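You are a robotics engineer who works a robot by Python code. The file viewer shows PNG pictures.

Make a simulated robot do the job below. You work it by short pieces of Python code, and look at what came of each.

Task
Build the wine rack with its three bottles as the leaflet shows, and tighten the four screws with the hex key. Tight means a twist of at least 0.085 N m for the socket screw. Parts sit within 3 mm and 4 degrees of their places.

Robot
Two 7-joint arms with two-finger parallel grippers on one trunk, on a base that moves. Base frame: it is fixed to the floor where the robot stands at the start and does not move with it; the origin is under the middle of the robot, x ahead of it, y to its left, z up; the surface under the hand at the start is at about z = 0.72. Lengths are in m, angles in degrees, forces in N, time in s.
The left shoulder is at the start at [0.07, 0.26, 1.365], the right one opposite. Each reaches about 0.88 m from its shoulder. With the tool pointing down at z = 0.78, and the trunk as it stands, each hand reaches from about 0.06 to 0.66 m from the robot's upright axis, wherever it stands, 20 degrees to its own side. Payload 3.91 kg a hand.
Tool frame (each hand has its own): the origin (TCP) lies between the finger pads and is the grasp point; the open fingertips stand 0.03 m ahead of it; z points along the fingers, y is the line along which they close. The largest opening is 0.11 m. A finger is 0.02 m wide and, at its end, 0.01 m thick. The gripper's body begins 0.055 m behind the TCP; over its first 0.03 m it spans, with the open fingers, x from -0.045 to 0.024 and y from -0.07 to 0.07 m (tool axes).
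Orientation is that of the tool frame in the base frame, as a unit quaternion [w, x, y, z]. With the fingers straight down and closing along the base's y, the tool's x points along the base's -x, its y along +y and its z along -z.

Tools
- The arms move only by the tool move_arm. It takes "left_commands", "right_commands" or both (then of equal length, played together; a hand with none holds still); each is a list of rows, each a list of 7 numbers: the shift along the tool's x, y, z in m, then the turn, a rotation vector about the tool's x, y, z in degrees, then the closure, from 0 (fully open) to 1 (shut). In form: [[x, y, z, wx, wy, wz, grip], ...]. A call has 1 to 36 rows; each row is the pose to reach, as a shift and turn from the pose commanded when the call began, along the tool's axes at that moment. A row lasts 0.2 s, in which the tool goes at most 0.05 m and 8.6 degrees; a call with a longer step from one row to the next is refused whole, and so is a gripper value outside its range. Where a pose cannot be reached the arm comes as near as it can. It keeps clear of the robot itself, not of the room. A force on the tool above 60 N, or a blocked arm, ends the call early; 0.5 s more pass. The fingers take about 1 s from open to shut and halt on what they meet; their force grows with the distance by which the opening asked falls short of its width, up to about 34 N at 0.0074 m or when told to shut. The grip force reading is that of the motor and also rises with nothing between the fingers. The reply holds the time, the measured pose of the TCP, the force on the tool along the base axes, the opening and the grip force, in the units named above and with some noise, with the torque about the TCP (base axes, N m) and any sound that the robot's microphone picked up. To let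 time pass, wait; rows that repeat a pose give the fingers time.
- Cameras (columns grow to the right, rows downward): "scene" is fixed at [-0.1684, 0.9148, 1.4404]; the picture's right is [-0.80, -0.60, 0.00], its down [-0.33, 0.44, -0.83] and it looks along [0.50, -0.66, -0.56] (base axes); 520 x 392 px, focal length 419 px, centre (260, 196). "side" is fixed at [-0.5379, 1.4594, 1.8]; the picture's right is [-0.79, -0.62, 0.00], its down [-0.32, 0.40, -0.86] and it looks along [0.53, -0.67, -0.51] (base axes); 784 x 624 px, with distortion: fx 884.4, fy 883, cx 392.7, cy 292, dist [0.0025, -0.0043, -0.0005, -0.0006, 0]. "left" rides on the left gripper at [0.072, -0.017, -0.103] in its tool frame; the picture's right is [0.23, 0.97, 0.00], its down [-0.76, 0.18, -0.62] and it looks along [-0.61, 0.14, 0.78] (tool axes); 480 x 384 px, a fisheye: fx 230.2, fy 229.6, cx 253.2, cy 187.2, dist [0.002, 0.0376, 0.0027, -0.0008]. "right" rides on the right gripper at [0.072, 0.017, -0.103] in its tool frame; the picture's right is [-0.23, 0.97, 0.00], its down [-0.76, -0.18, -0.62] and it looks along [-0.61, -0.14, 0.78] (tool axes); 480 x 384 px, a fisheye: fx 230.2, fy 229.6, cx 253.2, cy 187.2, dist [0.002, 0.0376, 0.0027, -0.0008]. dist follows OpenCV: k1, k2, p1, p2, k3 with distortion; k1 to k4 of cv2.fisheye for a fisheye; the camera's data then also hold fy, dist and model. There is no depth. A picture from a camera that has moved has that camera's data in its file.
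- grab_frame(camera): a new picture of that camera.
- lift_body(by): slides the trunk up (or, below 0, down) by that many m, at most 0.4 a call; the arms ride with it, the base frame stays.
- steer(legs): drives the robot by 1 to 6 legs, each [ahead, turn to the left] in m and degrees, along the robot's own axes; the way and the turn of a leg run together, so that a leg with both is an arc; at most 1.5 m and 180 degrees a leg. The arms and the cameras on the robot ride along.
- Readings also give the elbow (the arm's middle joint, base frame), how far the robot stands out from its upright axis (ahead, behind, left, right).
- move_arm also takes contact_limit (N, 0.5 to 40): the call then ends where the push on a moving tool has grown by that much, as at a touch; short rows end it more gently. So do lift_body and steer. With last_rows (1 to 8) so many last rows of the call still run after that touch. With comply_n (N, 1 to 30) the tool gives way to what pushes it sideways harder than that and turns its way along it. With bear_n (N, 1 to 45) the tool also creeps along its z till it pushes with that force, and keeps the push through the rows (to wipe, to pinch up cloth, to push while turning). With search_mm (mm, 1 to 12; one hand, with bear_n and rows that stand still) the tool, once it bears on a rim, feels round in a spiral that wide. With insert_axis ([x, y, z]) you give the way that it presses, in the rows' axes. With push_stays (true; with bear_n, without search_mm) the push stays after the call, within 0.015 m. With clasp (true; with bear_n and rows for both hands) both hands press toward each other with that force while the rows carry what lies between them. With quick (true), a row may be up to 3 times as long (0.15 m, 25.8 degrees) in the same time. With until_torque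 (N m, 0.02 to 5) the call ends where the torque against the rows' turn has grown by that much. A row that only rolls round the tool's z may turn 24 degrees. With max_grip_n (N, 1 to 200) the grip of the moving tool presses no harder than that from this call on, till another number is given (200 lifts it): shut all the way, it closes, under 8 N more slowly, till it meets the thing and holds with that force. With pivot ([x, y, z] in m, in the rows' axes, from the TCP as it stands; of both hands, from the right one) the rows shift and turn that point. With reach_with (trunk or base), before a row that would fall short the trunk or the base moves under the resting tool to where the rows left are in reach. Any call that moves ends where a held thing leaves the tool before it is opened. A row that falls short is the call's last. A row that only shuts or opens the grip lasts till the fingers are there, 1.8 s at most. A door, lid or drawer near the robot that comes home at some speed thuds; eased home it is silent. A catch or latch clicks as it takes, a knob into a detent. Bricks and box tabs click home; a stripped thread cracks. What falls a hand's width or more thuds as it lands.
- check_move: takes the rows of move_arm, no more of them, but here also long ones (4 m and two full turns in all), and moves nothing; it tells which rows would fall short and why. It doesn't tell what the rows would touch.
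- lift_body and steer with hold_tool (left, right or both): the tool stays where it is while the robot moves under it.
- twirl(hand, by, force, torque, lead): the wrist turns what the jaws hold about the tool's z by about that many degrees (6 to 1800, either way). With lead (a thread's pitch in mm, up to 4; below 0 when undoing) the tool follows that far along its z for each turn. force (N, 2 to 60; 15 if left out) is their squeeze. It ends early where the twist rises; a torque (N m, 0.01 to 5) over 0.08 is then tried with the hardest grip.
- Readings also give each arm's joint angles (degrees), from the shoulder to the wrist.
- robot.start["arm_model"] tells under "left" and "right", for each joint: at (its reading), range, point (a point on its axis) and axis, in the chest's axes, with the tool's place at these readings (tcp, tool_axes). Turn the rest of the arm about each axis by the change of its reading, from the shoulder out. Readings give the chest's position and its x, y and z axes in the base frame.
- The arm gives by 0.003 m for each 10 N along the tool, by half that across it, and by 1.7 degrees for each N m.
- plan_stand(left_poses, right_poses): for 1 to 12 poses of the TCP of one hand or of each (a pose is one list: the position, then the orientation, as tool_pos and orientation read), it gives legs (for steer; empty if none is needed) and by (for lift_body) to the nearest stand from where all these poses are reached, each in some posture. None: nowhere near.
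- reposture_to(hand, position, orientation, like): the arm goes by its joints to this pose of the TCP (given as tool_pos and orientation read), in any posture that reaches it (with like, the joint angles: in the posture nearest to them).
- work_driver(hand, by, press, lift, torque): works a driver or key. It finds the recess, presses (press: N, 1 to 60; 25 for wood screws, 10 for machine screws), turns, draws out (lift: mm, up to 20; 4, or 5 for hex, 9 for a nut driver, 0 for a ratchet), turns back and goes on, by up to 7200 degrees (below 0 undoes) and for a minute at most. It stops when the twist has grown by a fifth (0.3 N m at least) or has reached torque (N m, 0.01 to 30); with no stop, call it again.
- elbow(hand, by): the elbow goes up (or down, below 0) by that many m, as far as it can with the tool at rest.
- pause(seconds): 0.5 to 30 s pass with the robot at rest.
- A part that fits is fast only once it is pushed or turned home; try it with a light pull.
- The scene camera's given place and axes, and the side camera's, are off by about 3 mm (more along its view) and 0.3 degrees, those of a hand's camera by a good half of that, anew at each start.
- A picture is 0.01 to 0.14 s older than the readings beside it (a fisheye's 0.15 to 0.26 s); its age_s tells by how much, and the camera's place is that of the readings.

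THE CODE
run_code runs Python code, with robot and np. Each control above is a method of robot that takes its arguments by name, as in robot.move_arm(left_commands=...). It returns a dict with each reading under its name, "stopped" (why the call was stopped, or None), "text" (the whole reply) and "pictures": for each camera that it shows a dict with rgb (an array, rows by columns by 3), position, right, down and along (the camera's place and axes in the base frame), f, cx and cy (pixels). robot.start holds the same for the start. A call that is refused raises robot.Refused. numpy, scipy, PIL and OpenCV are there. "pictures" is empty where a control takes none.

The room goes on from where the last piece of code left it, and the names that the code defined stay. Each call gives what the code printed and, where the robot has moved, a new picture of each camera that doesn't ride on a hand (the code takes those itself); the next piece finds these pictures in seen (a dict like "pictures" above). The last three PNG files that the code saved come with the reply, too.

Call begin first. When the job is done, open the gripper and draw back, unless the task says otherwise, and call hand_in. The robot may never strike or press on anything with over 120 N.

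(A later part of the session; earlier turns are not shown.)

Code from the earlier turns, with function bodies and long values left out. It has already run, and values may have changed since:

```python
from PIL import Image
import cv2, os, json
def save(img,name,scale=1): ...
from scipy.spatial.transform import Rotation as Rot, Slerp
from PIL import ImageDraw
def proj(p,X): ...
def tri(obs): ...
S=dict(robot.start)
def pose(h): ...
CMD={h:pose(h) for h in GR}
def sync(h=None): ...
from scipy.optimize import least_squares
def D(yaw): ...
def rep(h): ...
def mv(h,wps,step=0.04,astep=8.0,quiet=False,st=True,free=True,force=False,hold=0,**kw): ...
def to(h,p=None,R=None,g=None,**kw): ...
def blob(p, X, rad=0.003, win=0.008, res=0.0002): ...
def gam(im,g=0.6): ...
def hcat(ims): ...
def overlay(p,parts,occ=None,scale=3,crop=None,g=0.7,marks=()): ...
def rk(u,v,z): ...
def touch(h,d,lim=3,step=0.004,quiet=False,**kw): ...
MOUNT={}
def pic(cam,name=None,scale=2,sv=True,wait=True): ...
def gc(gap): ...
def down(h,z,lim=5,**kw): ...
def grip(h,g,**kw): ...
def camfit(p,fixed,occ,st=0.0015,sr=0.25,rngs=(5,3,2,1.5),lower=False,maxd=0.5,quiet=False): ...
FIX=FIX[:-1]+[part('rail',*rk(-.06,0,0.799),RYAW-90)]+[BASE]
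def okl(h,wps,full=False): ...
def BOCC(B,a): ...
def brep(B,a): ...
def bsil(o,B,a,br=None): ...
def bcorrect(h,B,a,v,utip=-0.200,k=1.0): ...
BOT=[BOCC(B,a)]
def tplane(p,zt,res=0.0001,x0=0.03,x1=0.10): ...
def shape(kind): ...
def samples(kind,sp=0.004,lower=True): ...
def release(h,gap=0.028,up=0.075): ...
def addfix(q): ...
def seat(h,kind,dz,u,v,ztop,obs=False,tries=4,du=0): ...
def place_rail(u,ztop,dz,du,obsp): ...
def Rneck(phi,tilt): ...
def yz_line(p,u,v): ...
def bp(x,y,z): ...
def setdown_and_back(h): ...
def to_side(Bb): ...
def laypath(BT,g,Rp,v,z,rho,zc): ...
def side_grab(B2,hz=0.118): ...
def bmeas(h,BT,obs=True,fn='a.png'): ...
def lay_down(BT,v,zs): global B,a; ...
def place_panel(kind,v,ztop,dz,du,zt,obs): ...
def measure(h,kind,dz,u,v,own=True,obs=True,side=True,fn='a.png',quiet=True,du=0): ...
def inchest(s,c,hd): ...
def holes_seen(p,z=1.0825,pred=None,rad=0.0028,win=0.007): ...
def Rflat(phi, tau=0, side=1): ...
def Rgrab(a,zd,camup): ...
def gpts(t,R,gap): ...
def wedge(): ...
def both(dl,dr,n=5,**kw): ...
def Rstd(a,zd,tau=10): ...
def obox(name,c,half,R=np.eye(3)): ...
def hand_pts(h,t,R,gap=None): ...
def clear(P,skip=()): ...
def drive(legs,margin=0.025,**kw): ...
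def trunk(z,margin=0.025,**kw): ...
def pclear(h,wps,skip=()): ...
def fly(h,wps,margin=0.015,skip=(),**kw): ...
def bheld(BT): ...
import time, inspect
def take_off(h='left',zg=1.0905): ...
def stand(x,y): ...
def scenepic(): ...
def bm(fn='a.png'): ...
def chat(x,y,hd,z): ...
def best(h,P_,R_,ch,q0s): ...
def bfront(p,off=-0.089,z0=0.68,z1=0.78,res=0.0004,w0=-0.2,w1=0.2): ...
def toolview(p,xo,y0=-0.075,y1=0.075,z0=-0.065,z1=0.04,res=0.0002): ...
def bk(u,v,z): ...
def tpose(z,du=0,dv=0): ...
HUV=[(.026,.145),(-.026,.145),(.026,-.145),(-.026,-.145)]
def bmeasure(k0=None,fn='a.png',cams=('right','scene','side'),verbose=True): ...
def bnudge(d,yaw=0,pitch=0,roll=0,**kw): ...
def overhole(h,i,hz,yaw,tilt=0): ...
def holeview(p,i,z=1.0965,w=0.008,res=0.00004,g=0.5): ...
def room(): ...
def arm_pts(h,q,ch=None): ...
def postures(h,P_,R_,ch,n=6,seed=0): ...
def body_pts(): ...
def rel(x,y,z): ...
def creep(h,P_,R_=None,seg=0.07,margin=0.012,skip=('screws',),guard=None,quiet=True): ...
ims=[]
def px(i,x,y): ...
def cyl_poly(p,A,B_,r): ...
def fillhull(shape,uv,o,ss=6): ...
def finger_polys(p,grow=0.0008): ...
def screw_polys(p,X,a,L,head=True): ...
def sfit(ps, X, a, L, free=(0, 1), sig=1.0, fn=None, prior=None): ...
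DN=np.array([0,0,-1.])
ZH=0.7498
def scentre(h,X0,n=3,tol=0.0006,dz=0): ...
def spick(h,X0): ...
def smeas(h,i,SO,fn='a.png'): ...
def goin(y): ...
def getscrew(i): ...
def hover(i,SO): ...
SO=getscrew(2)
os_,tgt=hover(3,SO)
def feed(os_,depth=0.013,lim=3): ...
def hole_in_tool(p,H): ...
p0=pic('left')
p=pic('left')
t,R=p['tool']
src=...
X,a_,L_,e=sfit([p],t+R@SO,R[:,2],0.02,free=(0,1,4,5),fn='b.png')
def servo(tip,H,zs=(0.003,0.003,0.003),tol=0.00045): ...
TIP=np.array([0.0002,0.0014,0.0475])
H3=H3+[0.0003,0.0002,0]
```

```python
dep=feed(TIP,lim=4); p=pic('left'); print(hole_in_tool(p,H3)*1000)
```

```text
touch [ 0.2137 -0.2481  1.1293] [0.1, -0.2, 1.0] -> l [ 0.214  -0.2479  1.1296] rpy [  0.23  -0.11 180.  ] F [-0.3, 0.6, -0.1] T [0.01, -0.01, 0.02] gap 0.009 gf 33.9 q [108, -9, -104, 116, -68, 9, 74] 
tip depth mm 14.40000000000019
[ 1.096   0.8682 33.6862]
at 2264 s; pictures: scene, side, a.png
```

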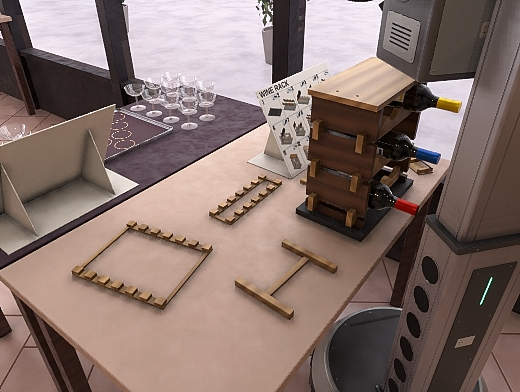

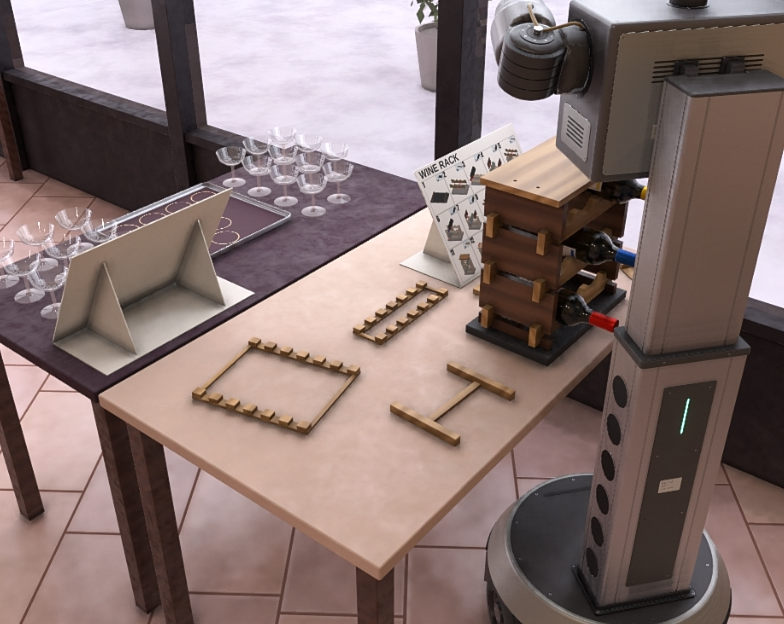

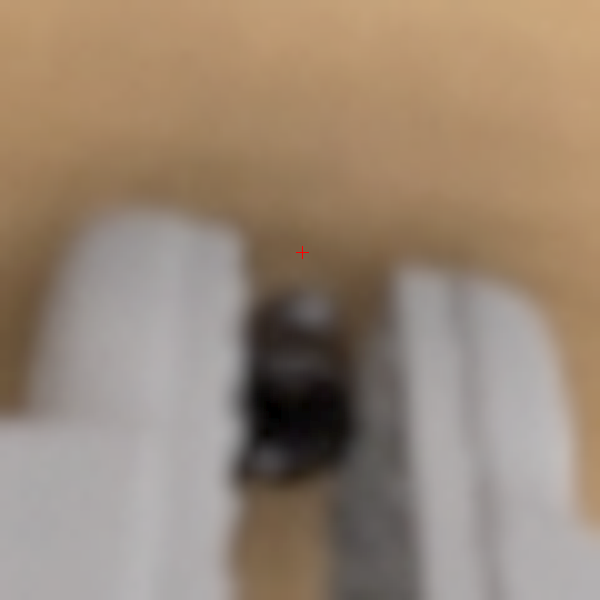

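```python
def letgo():
    grip('left',gc(0.02)); t,R=CMD['left']; mv('left',[(t+[0,0,0.03],R)],step=0.005,quiet=True); p=pic('left'); save(p['rgb'][:250],'c.png',2)
letgo(); RTOP=1.11
def scentre(h,X0,n=3,tol=0.0006,zt=None):
    for i in range(n):
        p=pic(h); X,a_,L_,e=sfit([p],[X0[0],X0[1],ZH],DN,0.012); t,R=p['tool']; o=R.T@(X-t); print('  screw in tool mm',(o*1000).round(2),'res %.2f'%e); X0=X
        dz=0 if zt is None or abs(o[2]-zt)<0.0018 else o[2]-zt
        if np.hypot(*o[:2])<tol and dz==0 or i==n-1: return X,o
        to(h,CMD[h][0]+R@[o[0],o[1],dz]*0.75,free=False,quiet=True)
def spick(h,X0):
    X,o=scentre(h,X0,n=2,tol=0.001)
    if down(h,0.7720,lim=3,quiet=True): rep(h); raise RuntimeError('touched going down')
    X,o=scentre(h,X,n=5,tol=0.0008,zt=0.0215)
    grip(h,1); p0,R=CMD[h]
    assert 0.005<S[h+'_finger_gap']<0.0095
    mv(h,[(p0+[0,0,0.016],R)],step=0.002,contact_limit=4,free=False,quiet=True)
    if S['stopped']: rep(h); raise RuntimeError('held back')
    to(h,p0+[0,0,0.045],step=0.01); return o
goin(-0.134); SO=getscrew(1)
creep('left',[0.435,-0.19,0.90],guard=5); creep('left',[0.45,-0.20,1.19])
```

```text
l [ 0.214  -0.2481  1.1294] rpy [  0.23  -0.11 180.  ] F [0.3, -0.5, -0.3] T [-0.01, 0.03, 0.02] gap 0.0197 gf 0.0 q [108, -9, -104, 116, -68, 9, 74] 
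  at [ 0.435 -0.19   0.9  ] pred (0.041, 'bottom') arm (0.045, 'bottom') elbow [0.516, -0.0208, 1.3106]
  at [ 0.42  -0.134  0.82 ] pred (0.028, 'bottom') arm (0.031, 'bottom') elbow [0.5141, 0.0192, 1.2402]
  at [ 0.412 -0.134  0.792] pred (0.018, 'bottom') arm (0.023, 'bottom') elbow [0.5032, 0.0135, 1.2195]
  screw in tool mm [-3.6  -1.77 41.7 ] res 0.09
  screw in tool mm [-1.   -0.62 41.5 ] res 0.08
  screw in tool mm [ 1.05  0.22 22.1 ] res 0.17
  screw in tool mm [ 0.82 -0.01 21.9 ] res 0.20
  screw in tool mm [-0.61  0.58 22.77] res 0.20
  screw in tool mm [-0.88 -0.8  24.69] res 0.16
  screw in tool mm [ 0.21  0.17 21.77] res 0.20
l [ 0.409  -0.1325  0.7711] rpy [ -0.11  -0.   179.89] F [0.1, 0.1, -0.4] T [-0.05, -0.02, 0.0] gap 0.0091 gf 33.6 q [65, 16, -126, 81, -45, -17, 15] 
l [ 0.4104 -0.1314  0.8147] rpy [ -0.11  -0.   179.89] F [-0.4, 0.7, 0.0] T [-0.01, -0.04, -0.02] gap 0.0091 gf 34.4 q [70, 18, -124, 90, -50, -19, 20] 
held [-1.1   0.82 21.77] 0.01638748144957397
  at [ 0.435 -0.19   0.9  ] pred (0.041, 'bottom') arm (0.044, 'bottom') elbow [0.5163, -0.0132, 1.2884]
  at [ 0.45 -0.2   1.19] pred (0.122, 'rack') arm (0.205, 'rack') elbow [0.5102, 0.025, 1.5216]
at 2325 s; pictures: scene, side, c.png
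```

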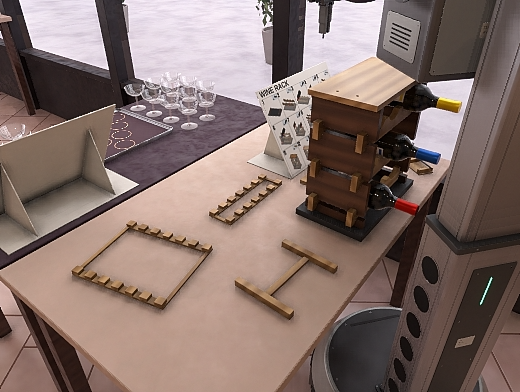

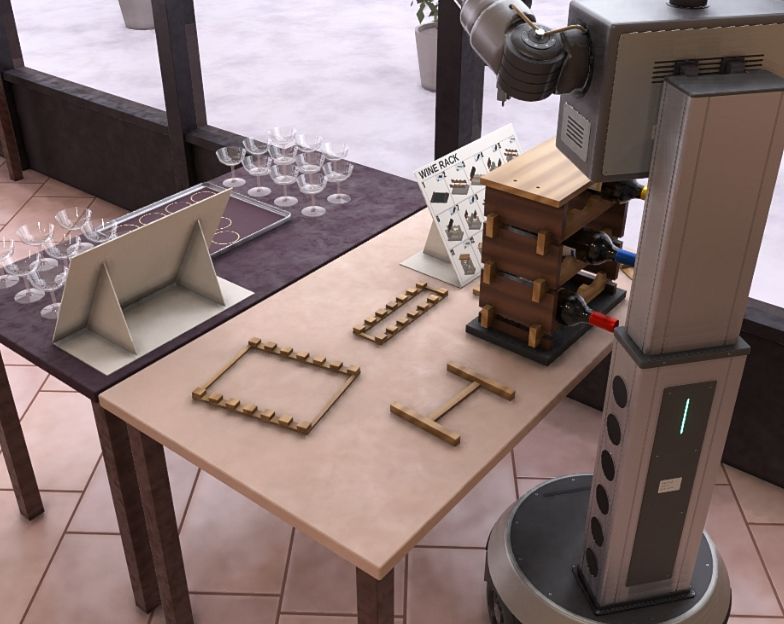

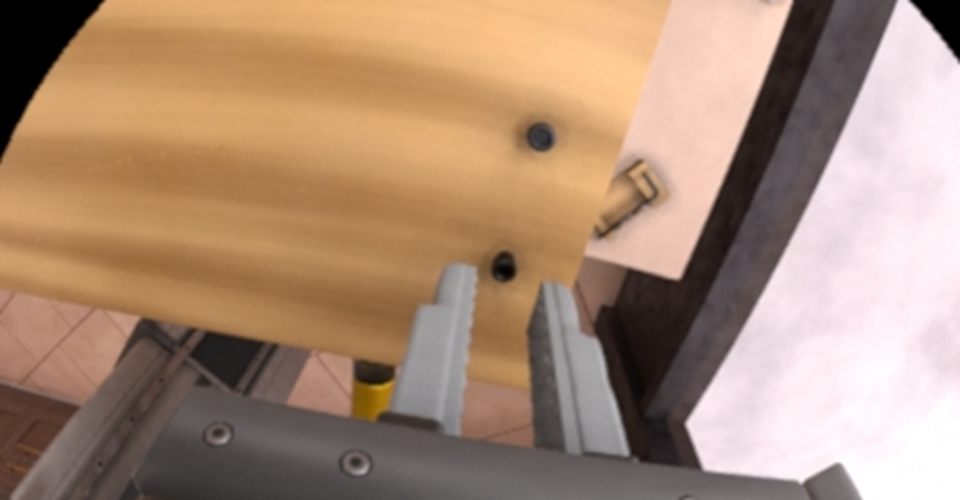

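```python
drive([[-0.27,0]])
def insert(i,SO):
    Xh=rk(*HUV[i],1.0965); fly('left',[(Xh+[0,0,0.095],D(-180))],quiet=True); sync('left')
    to('left',Xh+[-SO[0],0,SO[2]+0.025+0.025],D(-180),quiet=True)
    p=pic('left'); t,R=p['tool']; pc=camfit(p,FIX,FIX+BOT,quiet=True); H=blob(pc,Xh,0.0033,0.008)[3]+[0.0003,0.0002,0]; print('hole vs model',((H-Xh)*1000).round(1))
    X,a_,L_,e=sfit([p],t+R@SO,R[:,2],0.02,free=(0,1),fn='b.png'); tip=R.T@(X-t)+[0,0,0.025]; c=MOUNT['left'][0]; tip=c+(tip-c)*(tip[2]-0.0015-c[2])/(tip[2]-c[2]); print('tip',(tip*1000).round(2),e)
    for k_ in range(3):
        servo(tip,H,zs=[0.003]*7)
        dep=feed(tip,lim=4); o=hole_in_tool(pic('left'),H); print((o-tip)*1000)
        if (tip-o)[2]>0.010: return True,tip,H
        if (tip-o)[2]>0.003: return False,tip,H
        to('left',CMD['left'][0]+[0,0,0.003],free=False,quiet=True)
    return False,tip,H
okk,TIP,H=insert(0,SO); print(okk)
```

```text
clearance (0.045, 'rack') base [-0.2397, 0.1769, -39.6] chest [-0.2395, 0.1773, 1.3739] None []
hole vs model [-1.5 -0.9  0. ]
tip [-0.02  0.42 45.27] 0.012537988441701153
  hole - tip mm [-1.3  -2.57 25.71]
  hole - tip mm [ 0.6  -1.59  2.12]
  hole - tip mm [ 0.09 -0.33  2.62]
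touch [0.2693 0.0405 1.1283] [-0.7, -0.3, 0.8] -> l [0.2693 0.0405 1.1283] rpy [ -0.11   0.11 180.  ] F [0.1, 0.0, 0.7] T [-0.01, 0.02, 0.03] gap 0.009 gf 34.2 q [111, 30, -118, 115, -67, 9, 32] 
tip depth mm 13.473571445302701
[  0.6337  -0.6969 -13.5099]
True
at 2346 s; pictures: scene, side, b.png, a.png
```

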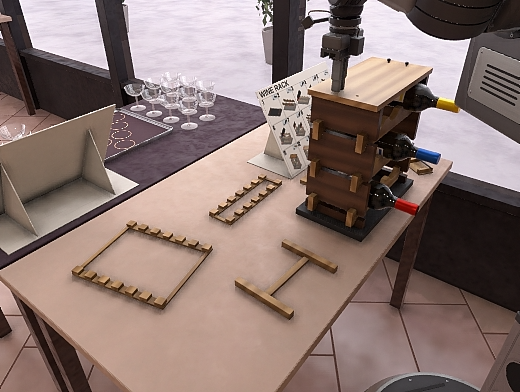

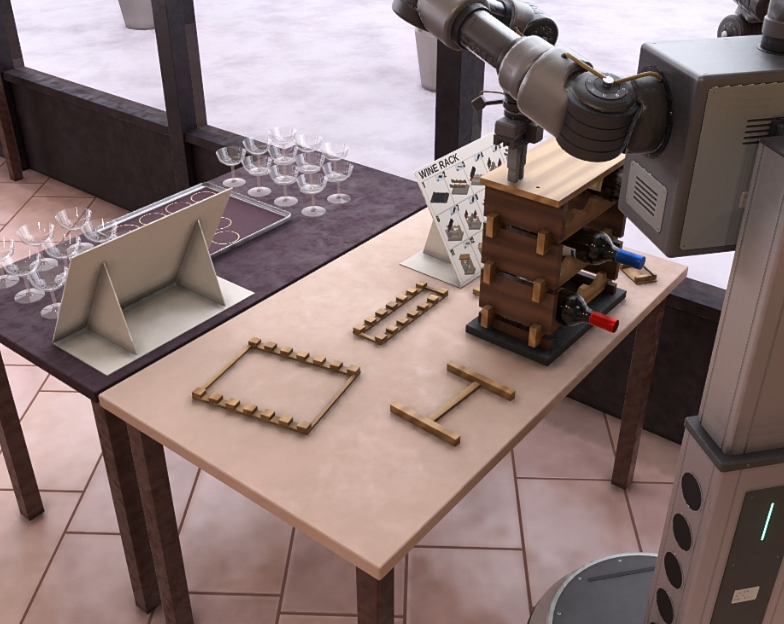

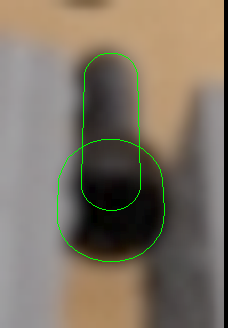

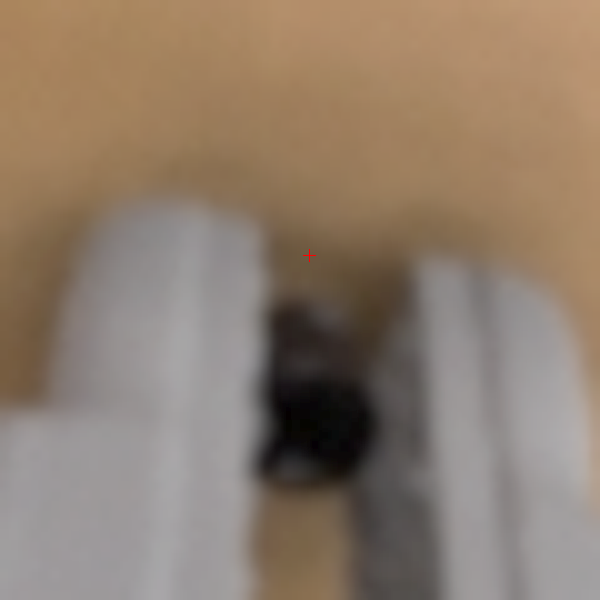

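```python
letgo()
fly('left',[(CMD['left'][0]+[0,0,0.03],D(-180)),([0.24,-0.03,1.19],D(-180))],quiet=True)
drive([[0.27,0]])
goin(-0.099); SO=getscrew(0)
creep('left',[0.435,-0.17,0.90],guard=5); creep('left',[0.45,-0.20,1.19])
```

```text
l [0.2695 0.0404 1.1281] rpy [ -0.11   0.11 180.  ] F [-0.2, 0.1, -0.1] T [0.0, -0.01, 0.02] gap 0.0201 gf 0.2 q [111, 30, -118, 115, -67, 9, 32] 
clearance (0.045, 'rack') base [-0.0324, 0.0051, -40.3] chest [-0.0328, 0.0034, 1.3732] None []
  at [ 0.435 -0.19   0.9  ] pred (0.041, 'bottom') arm (0.045, 'bottom') elbow [0.5169, -0.0192, 1.3044]
  at [ 0.42  -0.099  0.82 ] pred (0.032, 'bottom') arm (0.033, 'bottom') elbow [0.5248, 0.05, 1.2371]
  at [ 0.412 -0.099  0.792] pred (0.017, 'bottom') arm (0.021, 'bottom') elbow [0.5165, 0.0433, 1.214]
  screw in tool mm [-2.55 -1.46 43.5 ] res 0.11
  screw in tool mm [-0.57 -0.55 43.12] res 0.12
  screw in tool mm [-0.34  0.4  23.05] res 0.20
l [ 0.4103 -0.0988  0.7727] rpy [ -0.11   0.11 179.77] F [-0.2, -0.1, 0.3] T [0.01, -0.02, -0.01] gap 0.0088 gf 33.7 q [64, 22, -125, 88, -44, -22, 14] 
l [ 0.4096 -0.0994  0.8181] rpy [ -0.11   0.11 179.77] F [1.4, -0.6, 1.0] T [0.02, 0.0, 0.01] gap 0.0088 gf 33.8 q [69, 24, -123, 96, -50, -23, 19] 
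held [-1.36  1.22 23.05] 0.012225384328207708
  at [ 0.435 -0.17   0.9  ] pred (0.041, 'bottom') arm (0.044, 'bottom') elbow [0.5259, 0.0022, 1.2902]
  at [ 0.45 -0.2   1.19] pred (0.122, 'rack') arm (0.206, 'rack') elbow [0.5124, 0.0233, 1.5257]
at 2406 s; pictures: scene, side, c.png
```

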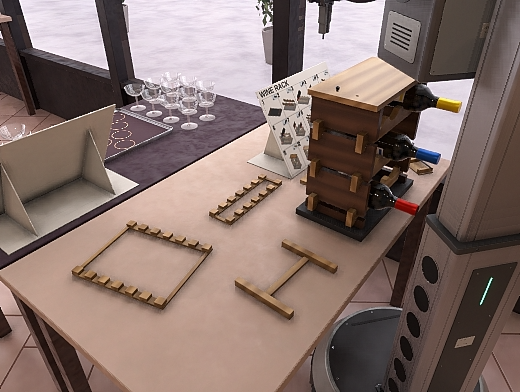

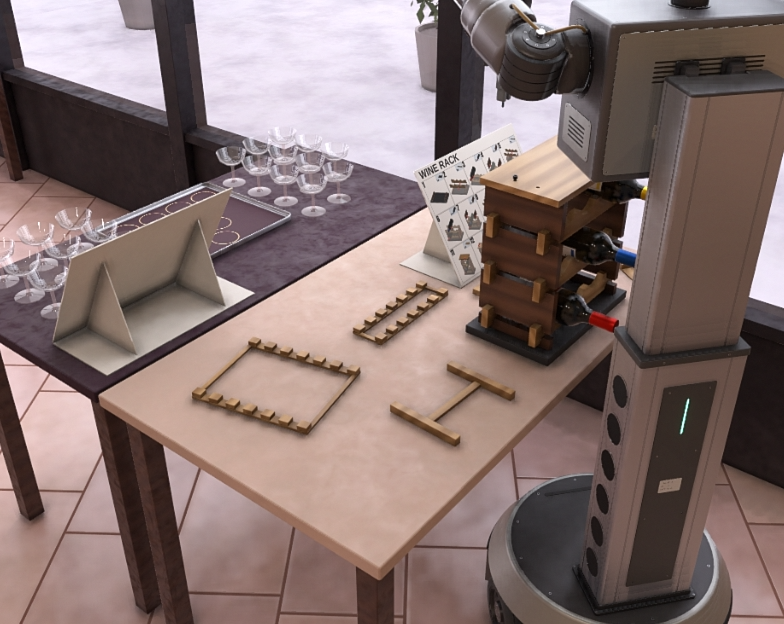

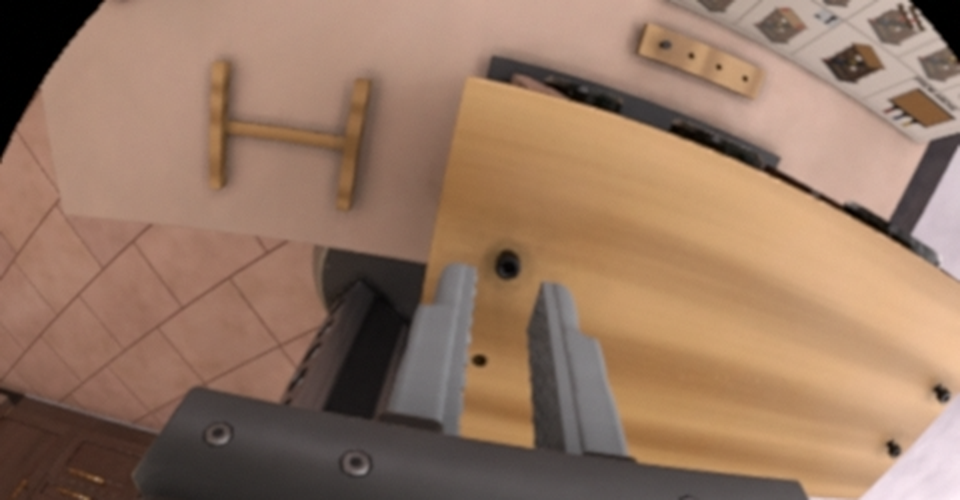

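```python
drive([[-0.27,0]])
okk,TIP,H=insert(1,SO); print(okk)
if okk: letgo()
```

```text
clearance (0.044, 'rack') base [-0.2427, 0.183, -40.0] chest [-0.2417, 0.1783, 1.3736] None []
hole vs model [ 0.4 -1.1  0. ]
tip [-0.5   0.65 46.55] 0.014826139870033651
  hole - tip mm [ 0.18 -1.93 25.42]
  hole - tip mm [-0.34 -0.22  3.3 ]
  ! stopped in row 7 (left hand): the force on the tool changed by as much as was asked; the commanded pose now lies on the row's line, as far along as the tool got []
touch [0.2203 0.0433 1.1434] [-0.5, 0.3, -0.6] -> l [0.2203 0.0433 1.1434] rpy [ -0.11   0.11 179.89] F [0.2, -0.4, 0.5] T [0.01, -0.02, -0.02] gap 0.0088 gf 33.9 q [112, 27, -114, 123, -68, 9, 43] 
tip depth mm -0.35185168242124476
[-0.7643 -0.4766 -0.8335]
  hole - tip mm [-0.37  0.2   1.95]
  ! stopped in row 5 (left hand): the force on the tool changed by as much as was asked; the commanded pose now lies on the row's line, as far along as the tool got []
touch [0.2209 0.0427 1.1429] [0.3, -0.2, 0.6] -> l [0.221  0.0427 1.1429] rpy [ -0.11   0.11 179.89] F [-0.9, -0.8, 1.1] T [0.02, 0.02, -0.02] gap 0.0088 gf 34.1 q [112, 27, -114, 123, -68, 9, 43] 
tip depth mm 0.14814831757870017
[-0.8327 -0.3754 -0.226 ]
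  hole - tip mm [-1.34 -0.31  0.61]
  hole - tip mm [0.79 0.43 1.08]
  hole - tip mm [-0.23 -0.5   1.75]
  hole - tip mm [-0.22 -0.53  1.78]
  hole - tip mm [-0.22 -0.52  1.78]
  hole - tip mm [0.24 0.1  2.82]
touch [0.2182 0.0438 1.1295] [0.8, -0.6, 0.1] -> l [0.2182 0.0439 1.1295] rpy [ -0.11   0.11 179.89] F [-0.6, -0.6, -0.3] T [-0.03, -0.06, -0.02] gap 0.0088 gf 33.8 q [110, 27, -115, 123, -68, 7, 43] 
tip depth mm 13.548148317578779
[  2.5901   0.5013 -14.3907]
True
l [0.2183 0.0437 1.1294] rpy [ -0.11   0.11 179.89] F [-0.1, 0.5, -0.4] T [0.01, 0.0, -0.04] gap 0.02 gf 0.1 q [110, 27, -115, 123, -68, 7, 43]
at 2450 s; pictures: scene, side, b.png, a.png, c.png
```

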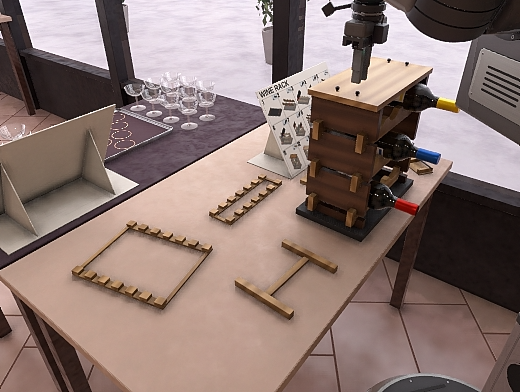

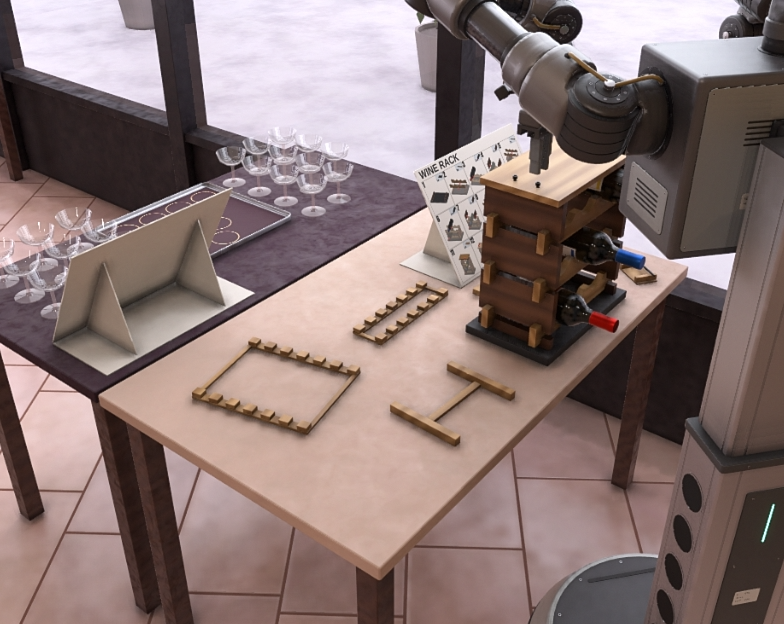

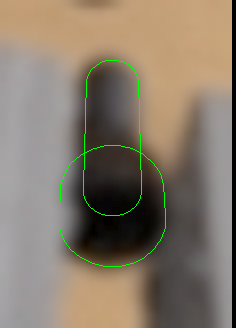

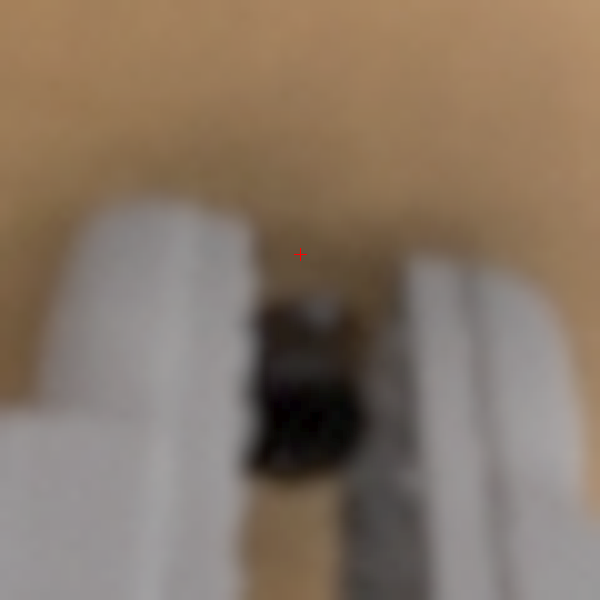

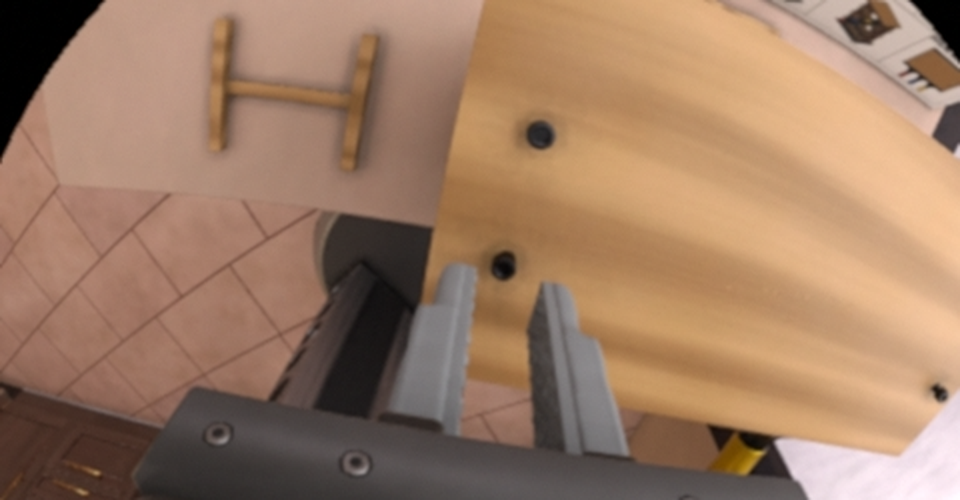

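```python
fly('left',[(CMD['left'][0]+[0,0,0.04],D(-180)),([0.27,0.10,1.20],D(-180))],quiet=True)
drive([[0.20,0]]); rep('right'); print(S['right_elbow'])
KY=np.degrees(np.arctan2(-0.441+0.393,0.187-0.114)); print('key direction',KY)
w=[([0.12,-0.40,1.15],D(-213.3),gc(0.03)),([0.15,-0.43,0.95],D(-213.3),gc(0.03))]
print(pclear('right',w),okl('right',w+[([0.14,-0.41,0.76],D(-213.3))])); fly('right',w)
creep('right',[0.15,-0.42,0.83],skip=('keyholder',),quiet=False); pK=[pic('right')]; save(pK[0]['rgb'][:250],'a.png',2.5)
```

```text
clearance (0.055, 'rack') base [-0.0926, 0.0536, -39.9] chest [-0.0906, 0.0522, 1.3716] None []
r [ 0.1144 -0.3559  1.1876] rpy [  0.15  -0.07 139.5 ] F [0.1, -0.3, 0.9] T [-0.01, 0.02, -0.04] gap 0.0001 gf 26.8 q [119, 27, -112, 128, -68, 15, 10] 
[-0.0579, -0.5029, 1.5339]
key direction -33.326289687115214
(0.062, 'rack') 11 rows: every row is in reach
r [ 0.1506 -0.4311  0.9504] rpy [ -0.14   0.08 146.65] F [0.4, 0.5, 0.7] T [0.0, 0.02, -0.01] gap 0.0299 gf 0.1 q [90, 24, -125, 98, -55, -5, -25] 
  at [ 0.15  -0.425  0.89 ] pred (0.071, 'rack') arm (0.097, 'rack') elbow [-0.0148, -0.5125, 1.3033]
  at [ 0.15 -0.42  0.83] pred (0.065, 'rack') arm (0.091, 'rack') elbow [-0.0095, -0.4947, 1.2527]
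at 2464 s; pictures: scene, side, a.png
```

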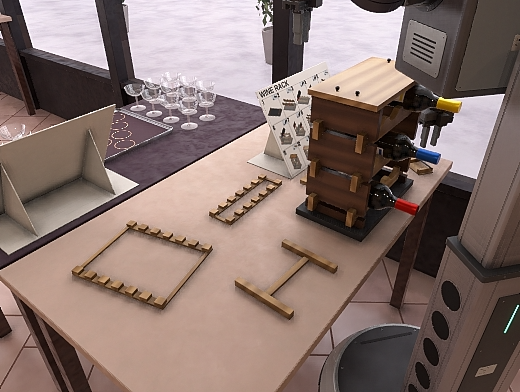

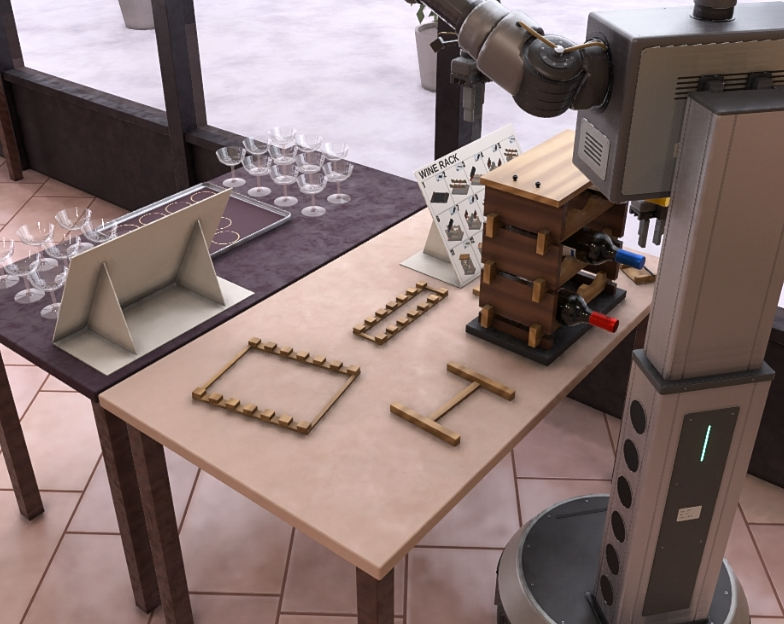

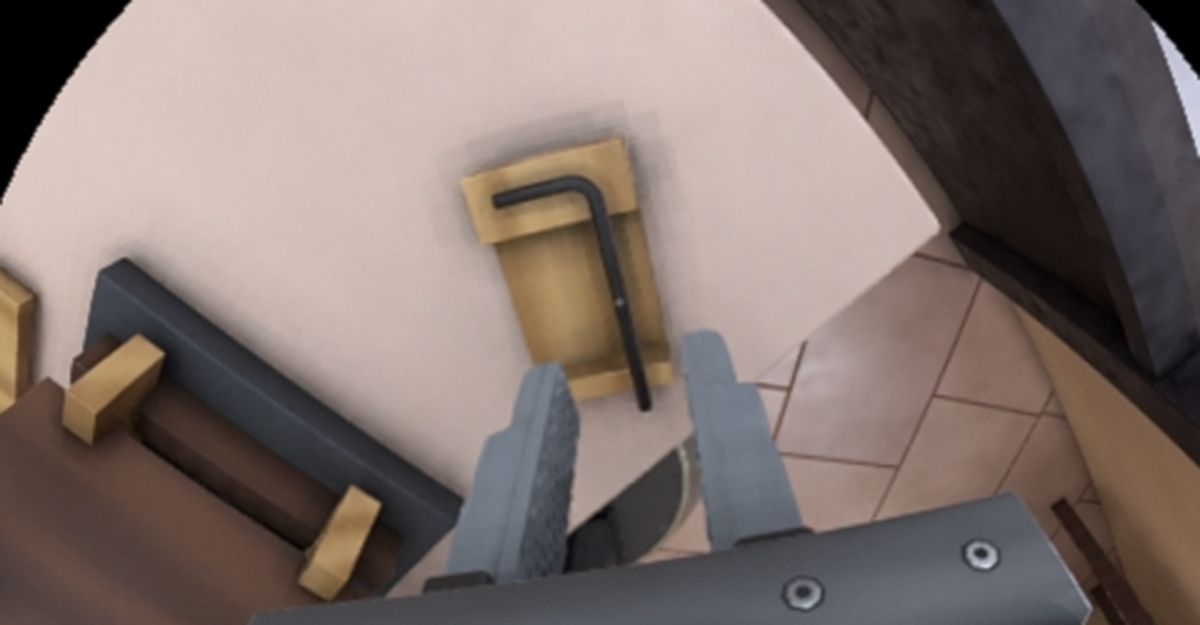

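```python
t,R=CMD['right']
creep('right',t+R@[-0.03,0.05,0.01],skip=('keyholder',)); pK.append(pic('right'))
creep('right',t+R@[-0.03,-0.05,0.01],skip=('keyholder',)); pK.append(pic('right'))
ims=[]; orgK=[]
for q in pK:
    c=proj(q,np.array([0.16,-0.412,0.745])).astype(int); x0,y0=c[0]-55,max(0,c[1]-70); orgK.append((x0,y0))
    ims.append(gam(Image.fromarray(q['rgb']).crop((x0,y0,x0+110,y0+135)).resize((550,675),Image.BICUBIC),0.7))
hcat(ims).save('a.png'); print(orgK)
```

```text
at [ 0.097 -0.445  0.82 ] pred (0.065, 'table') arm (0.124, 'rack') elbow [-0.0567, -0.5187, 1.2467]
Traceback (most recent call last):
  File "code195", line 3, in <module>
    creep('right',t+R@[-0.03,-0.05,0.01],skip=('keyholder',)); pK.append(pic('right'))
    ~~~~~^^^^^^^^^^^^^^^^^^^^^^^^^^^^^^^^^^^^^^^^^^^^^^^^^^^^
  File "code174", line 6, in creep
    if c[0]<margin: raise RuntimeError('creep stopped: predicted clearance %s at %s'%(c,p))
                    ^^^^^^^^^^^^^^^^^^^^^^^^^^^^^^^^^^^^^^^^^^^^^^^^^^^^^^^^^^^^^^^^^^^^^^^
RuntimeError: creep stopped: predicted clearance (0.006, 'rack') at [ 0.1521 -0.3611  0.82  ]
at 2468 s; pictures: scene, side
```

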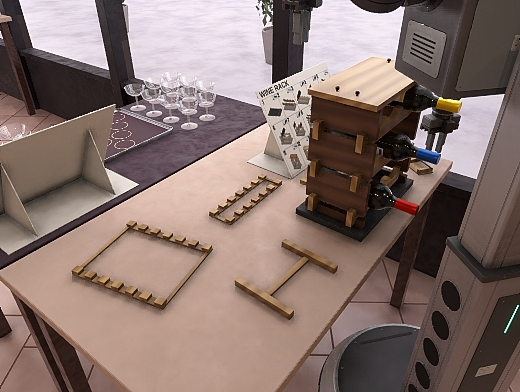

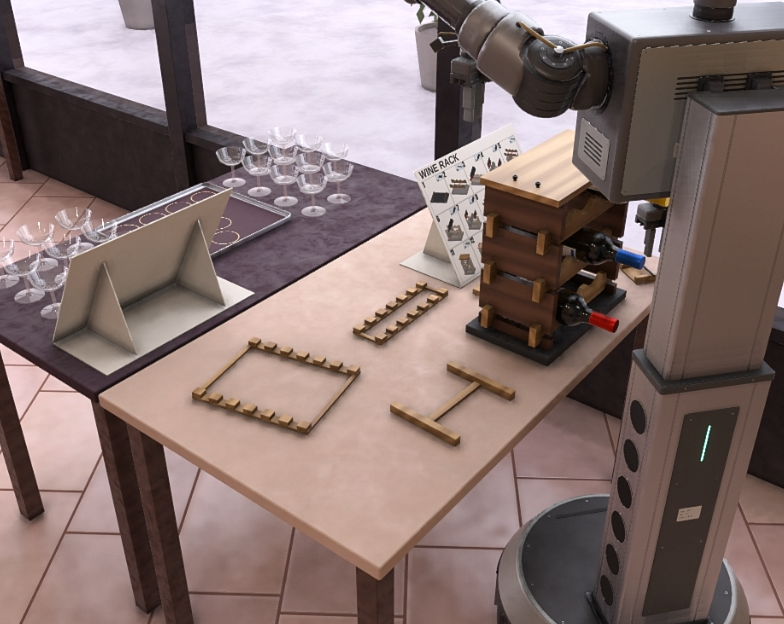

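```python
creep('right',t+R@[0.05,0.0,0.02],skip=('keyholder',)); pK.append(pic('right'))
ims=[]; orgK=[]
for q in pK:
    c=proj(q,np.array([0.16,-0.412,0.745])).astype(int); x0,y0=c[0]-55,max(0,c[1]-70); orgK.append((x0,y0))
    ims.append(gam(Image.fromarray(q['rgb']).crop((x0,y0,x0+110,y0+135)).resize((550,675),Image.BICUBIC),0.7))
hcat(ims).save('a.png'); print(orgK)
```

```text
at [ 0.191 -0.447  0.81 ] pred (0.055, 'table') arm (0.117, 'rack') elbow [0.0121, -0.4696, 1.2294]
[(np.int64(181), np.int64(48)), (np.int64(115), np.int64(40)), (np.int64(196), np.int64(108))]
at 2472 s; pictures: scene, side, a.png
```

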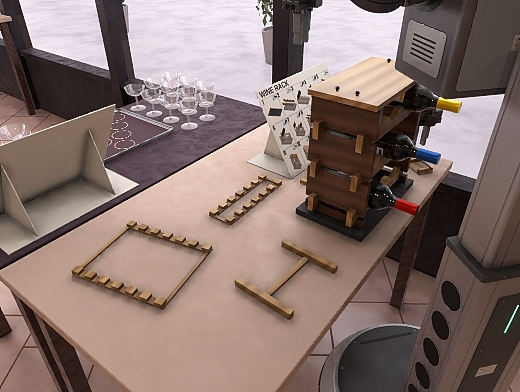

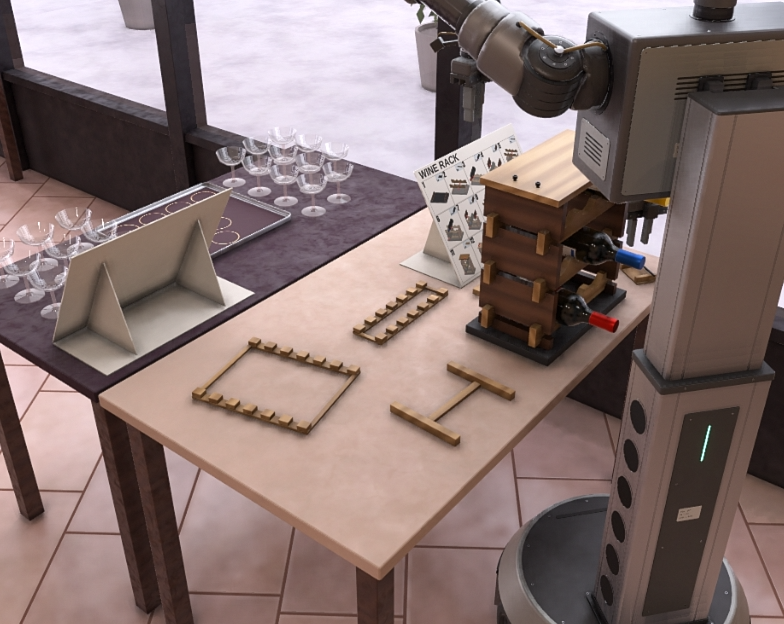

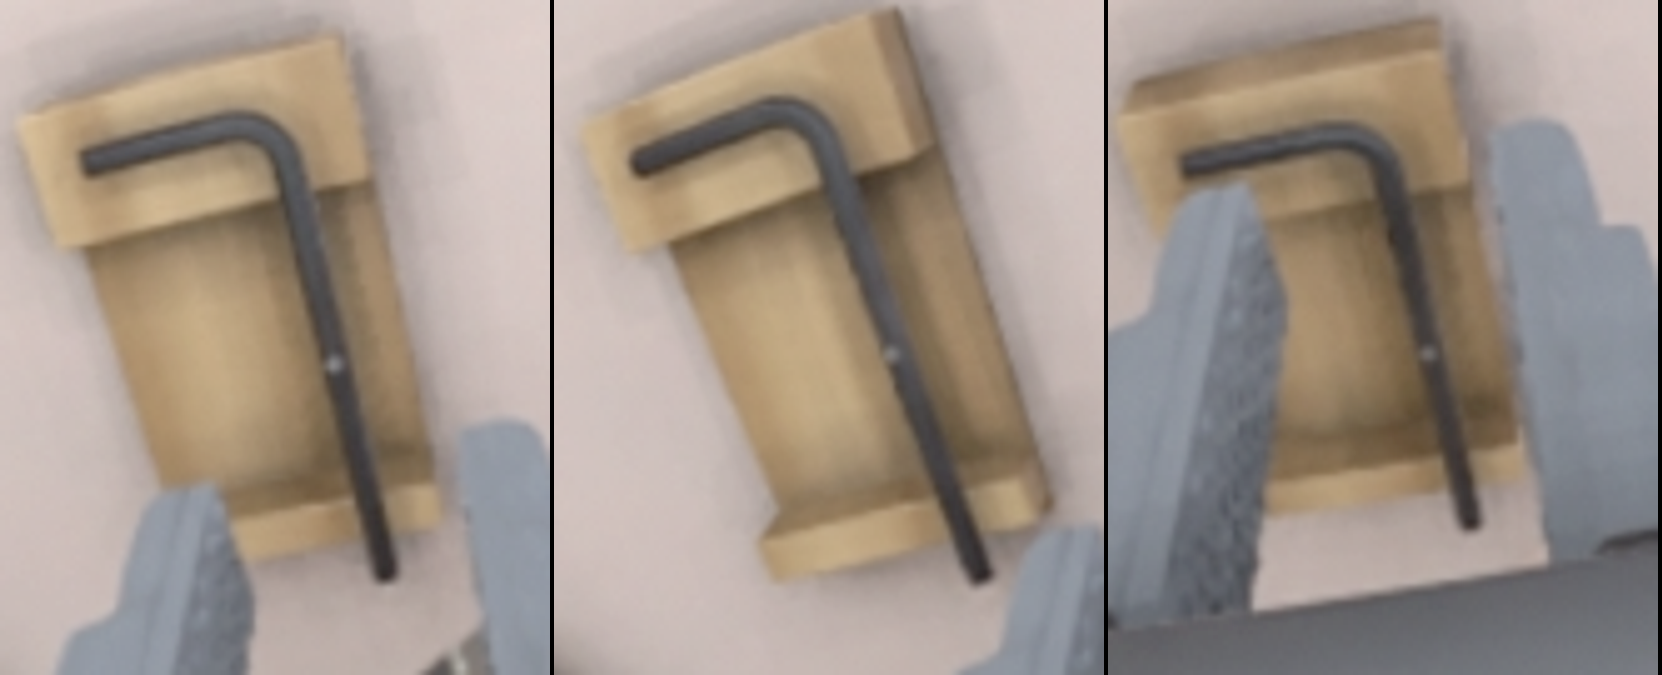

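```python
def pk(i,x,y): return (pK[i],orgK[i][0]+(x-554*i)/5,orgK[i][1]+y/5)
pts={'tip':[(0,386,577),(1,980,579),(2,1470,525)],'short':[(0,83,163),(1,634,163),(2,1181,168)],'dot':[(0,335,365),(1,893,355),(2,1429,354)],
 'A far right':[(0,344,37),(1,872,13),(2,1445,50)],'A near right':[(0,366,181),(1,913,158),(2,1469,184)],'A far left':[(0,23,118),(1,584,121),(2,1120,118)],'A near left':[(0,60,247),(1,631,252)],
 'B far right':[(0,433,483),(1,1020,476),(2,1520,444)],'B near right':[(0,438,526),(1,1031,520),(2,1522,478)]}
KP={}
for n,o in pts.items(): KP[n],e=tri([pk(*x) for x in o]); print(n,KP[n].round(4),e)
ka=KP['dot']-KP['tip']; ka[2]=0; ka/=np.linalg.norm(ka); kn=np.array([-ka[1],ka[0],0]); print(np.degrees(np.arctan2(ka[1],ka[0])))
for n in KP: print(n,(np.array([ka,kn])@(KP[n]-KP['tip'])*1000).round(1))
```

```text
tip [ 0.1118 -0.388   0.7379] [0.73, 0.88, 0.65]
short [ 0.2077 -0.4143  0.7382] [0.69, 0.78, 0.79]
dot [ 0.1506 -0.4152  0.7397] [0.66, 0.74, 0.64]
A far right [ 0.1888 -0.4586  0.7348] [0.6, 0.41, 0.62]
A near right [ 0.1687 -0.4433  0.7348] [0.62, 0.77, 0.2]
A far left [ 0.221  -0.4131  0.7345] [0.59, 0.99, 0.77]
A near left [ 0.2012 -0.3984  0.734 ] [0.47, 0.47]
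B far right [ 0.1186 -0.4087  0.7346] [0.73, 0.9, 0.36]
B near right [ 0.1114 -0.4027  0.7348] [0.98, 1.12, 0.45]
-35.0621733801899
tip [0. 0.]
short [93.6 33.6]
dot [47.3 -0. ]
A far right [103.5 -13.6]
A near right [ 78.3 -12.6]
A far left [103.8  42.1]
A near left [79.1 42.8]
B far right [ 17.5 -13.1]
B near right [  8.1 -12.3]
at 2472 s; pictures: none, as the robot has not moved
```

```python
KL,KS,KR=0.0936,0.0336,0.0024
def kpts(T,M):  # M columns: tip->bend, short leg, normal
    s=np.arange(0.003,KL-0.012,0.003); r=np.arange(0.011,KS-0.002,0.003)
    return np.vstack([T+s[:,None]*M[:,0],T+KL*M[:,0]+r[:,None]*M[:,1]]),np.vstack([np.tile(M[:,0],(len(s),1)),np.tile(M[:,1],(len(r),1))])
from scipy.ndimage import map_coordinates
def infing(p,X,uv):
    bad=np.zeros(len(X),bool)
    for (t,R),gap in ([(p['tool'],p['gap'])] if 'tool' in p else [])+p.get('others',[]):
        o=(p['position']-t)@R; Q=(X-t)@R
        for f in np.linspace(0.3,1,40):
            Y=o+(Q-o)*f; bad|=(np.abs(Y[:,0])<0.0125)&(np.abs(Y[:,1])>gap/2-0.003)&(np.abs(Y[:,1])<gap/2+0.016)&(Y[:,2]<0.033)&(Y[:,2]>-0.06)
            bad|=(Y[:,0]>-0.046)&(Y[:,0]<0.026)&(np.abs(Y[:,1])<0.056)&(Y[:,2]<-0.052)&(Y[:,2]>-0.11)
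    return bad
def kfit(ps,T,M,free=(0,1,2,3,4,5),rngs=(8,4,3),fn=None,pw=0.15):
    T=np.array(T,float); free=list(free); z=np.zeros(len(free)); c0=T+M[:,0]*0.05
    def un(z):
        d=np.zeros(6); d[free]=z; dR=Rot.from_rotvec(M@np.radians(d[3:])).as_matrix(); return c0+dR@(T-c0)+M@d[:3]*0.001,dR@M
    for rng in rngs:
        Ms=[]; Tn,Mn=un(z); X,Dd=kpts(Tn,Mn)
        for p in ps:
            g=p['rgb'].astype(float).mean(2); uv=proj(p,X); tg=proj(p,X+Dd*0.001)-uv; tg/=np.linalg.norm(tg,axis=1)[:,None]; nn=np.c_[-tg[:,1],tg[:,0]]
            ok_=~infing(p,X,uv)&(uv[:,0]>8)&(uv[:,1]>8)&(uv[:,0]<g.shape[1]-8); hw=KR*p['f']/np.linalg.norm(X-p['position'],axis=1); idx=[]; got=[]
            for i in np.where(ok_)[0]:
                s=np.arange(-rng-hw[i]-2,rng+hw[i]+2,0.25); pr=map_coordinates(g,[(uv[i,1]+s*nn[i,1]-.5),(uv[i,0]+s*nn[i,0]-.5)],order=1,mode='nearest'); gr=np.gradient(cv2.GaussianBlur(pr[None],(0,0),2)[0]); m=int(round(hw[i]*4))
                sc_=np.array([min(gr[j+m-1:j+m+2].max(),-gr[j-m-1:j-m+2].min())+0.3*(gr[j+m]-gr[j-m]) for j in range(m+2,len(s)-m-2)]); j=sc_.argmax()+m+2
                if sc_.max()<1.5: continue
                lo,hi=max(0,j-m-6),min(len(s),j+m+7); wl=np.clip(-gr[lo:j],0,None)**2; wr=np.clip(gr[j:hi],0,None)**2
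                idx.append(i); got.append(uv[i]+nn[i]*((wl@s[lo:j])/wl.sum()+(wr@s[j:hi])/wr.sum())/2)
            Ms.append((p,np.array(idx,int),np.array(got).reshape(-1,2),nn[idx]))
        def f(z):
            X=kpts(*un(z))[0]; return np.concatenate([((proj(p,X[i])-u)*n).sum(1) for p,i,u,n in Ms if len(i)]+[z*pw])
        so=least_squares(f,z,loss='cauchy',f_scale=0.5); z=so.x
    Tn,Mn=un(z); print('  key fit',dict(zip(free,z.round(2).tolist())),'n',[len(m[1]) for m in Ms],'med %.2f'%np.median(np.abs(so.fun[:-len(z)])))
    if fn:
        ims=[]
        for p,i,u,n in Ms:
            uv=proj(p,np.vstack([kpts(Tn,Mn)[0],Tn])); c=((uv.min(0)+uv.max(0))/2).astype(int); cr=(c[0]-70,c[1]-70,c[0]+70,c[1]+70); im=overlay(p,[],scale=4.5,crop=cr,marks=[Tn,Tn+KL*Mn[:,0]+KS*Mn[:,1]]); dd=ImageDraw.Draw(im)
            for a_,b_ in (uv-cr[:2])*4.5: dd.rectangle([a_-1,b_-1,a_+1,b_+1],fill=(0,255,0))
            for a_,b_ in (u-cr[:2])*4.5: dd.rectangle([a_-1,b_-1,a_+1,b_+1],fill=(255,0,255))
            ims.append(im)
        hcat(ims).save(fn)
    return Tn,Mn
KT0,KM0=kfit(pK,[0.1118,-0.388,0.7378],np.c_[ka,kn,[0,0,1]],fn='a.png'); print(KT0,KM0.round(3))
KT0[2]=0.7376; ka=KM0[:,0]*[1,1,0]; ka/=np.linalg.norm(ka); kn=np.array([-ka[1],ka[0],0]); KM0=np.c_[ka,kn,[0,0,1]]; KYAW=np.degrees(np.arctan2(ka[1],ka[0]))
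G=KT0+ka*0.035
creep('right',[G[0],G[1],0.785],D(KYAW-180),skip=('keyholder',)); grip('right',gc(0.022))
p=pic('right'); T,M=kfit([p],KT0,KM0,free=(0,1,5),fn='b.png'); t,R=p['tool']; print((R.T@(T+M[:,0]*0.035-t)*1000).round(1),(R.T@M).round(3))
```

```text
key fit {0: 0.21, 1: 0.5, 2: -1.84, 3: 9.92, 4: -2.15, 5: 0.38} n [34, 31, 29] med 0.39
[ 0.1122 -0.3879  0.7341] [[ 0.82   0.558 -0.129]
 [-0.571  0.812 -0.12 ]
 [ 0.038  0.172  0.984]]
  at [ 0.141 -0.408  0.785] pred (0.03, 'table') arm (0.079, 'rack') elbow [-0.0177, -0.4783, 1.2113]
r [ 0.1403 -0.4078  0.7835] rpy [ -0.07   0.22 145.2 ] F [0.0, -0.8, 0.0] T [0.0, 0.02, -0.01] gap 0.0217 gf 0.0 q [66, 19, -121, 76, -47, -13, -38] 
  key fit {0: -1.36, 1: -0.8, 5: 0.12} n [32] med 0.10
[-0.8  0.8 45.6] [[ 1.    -0.001  0.003]
 [-0.001 -1.    -0.001]
 [ 0.003  0.001 -1.   ]]
at 2477 s; pictures: scene, side, a.png, b.png
```

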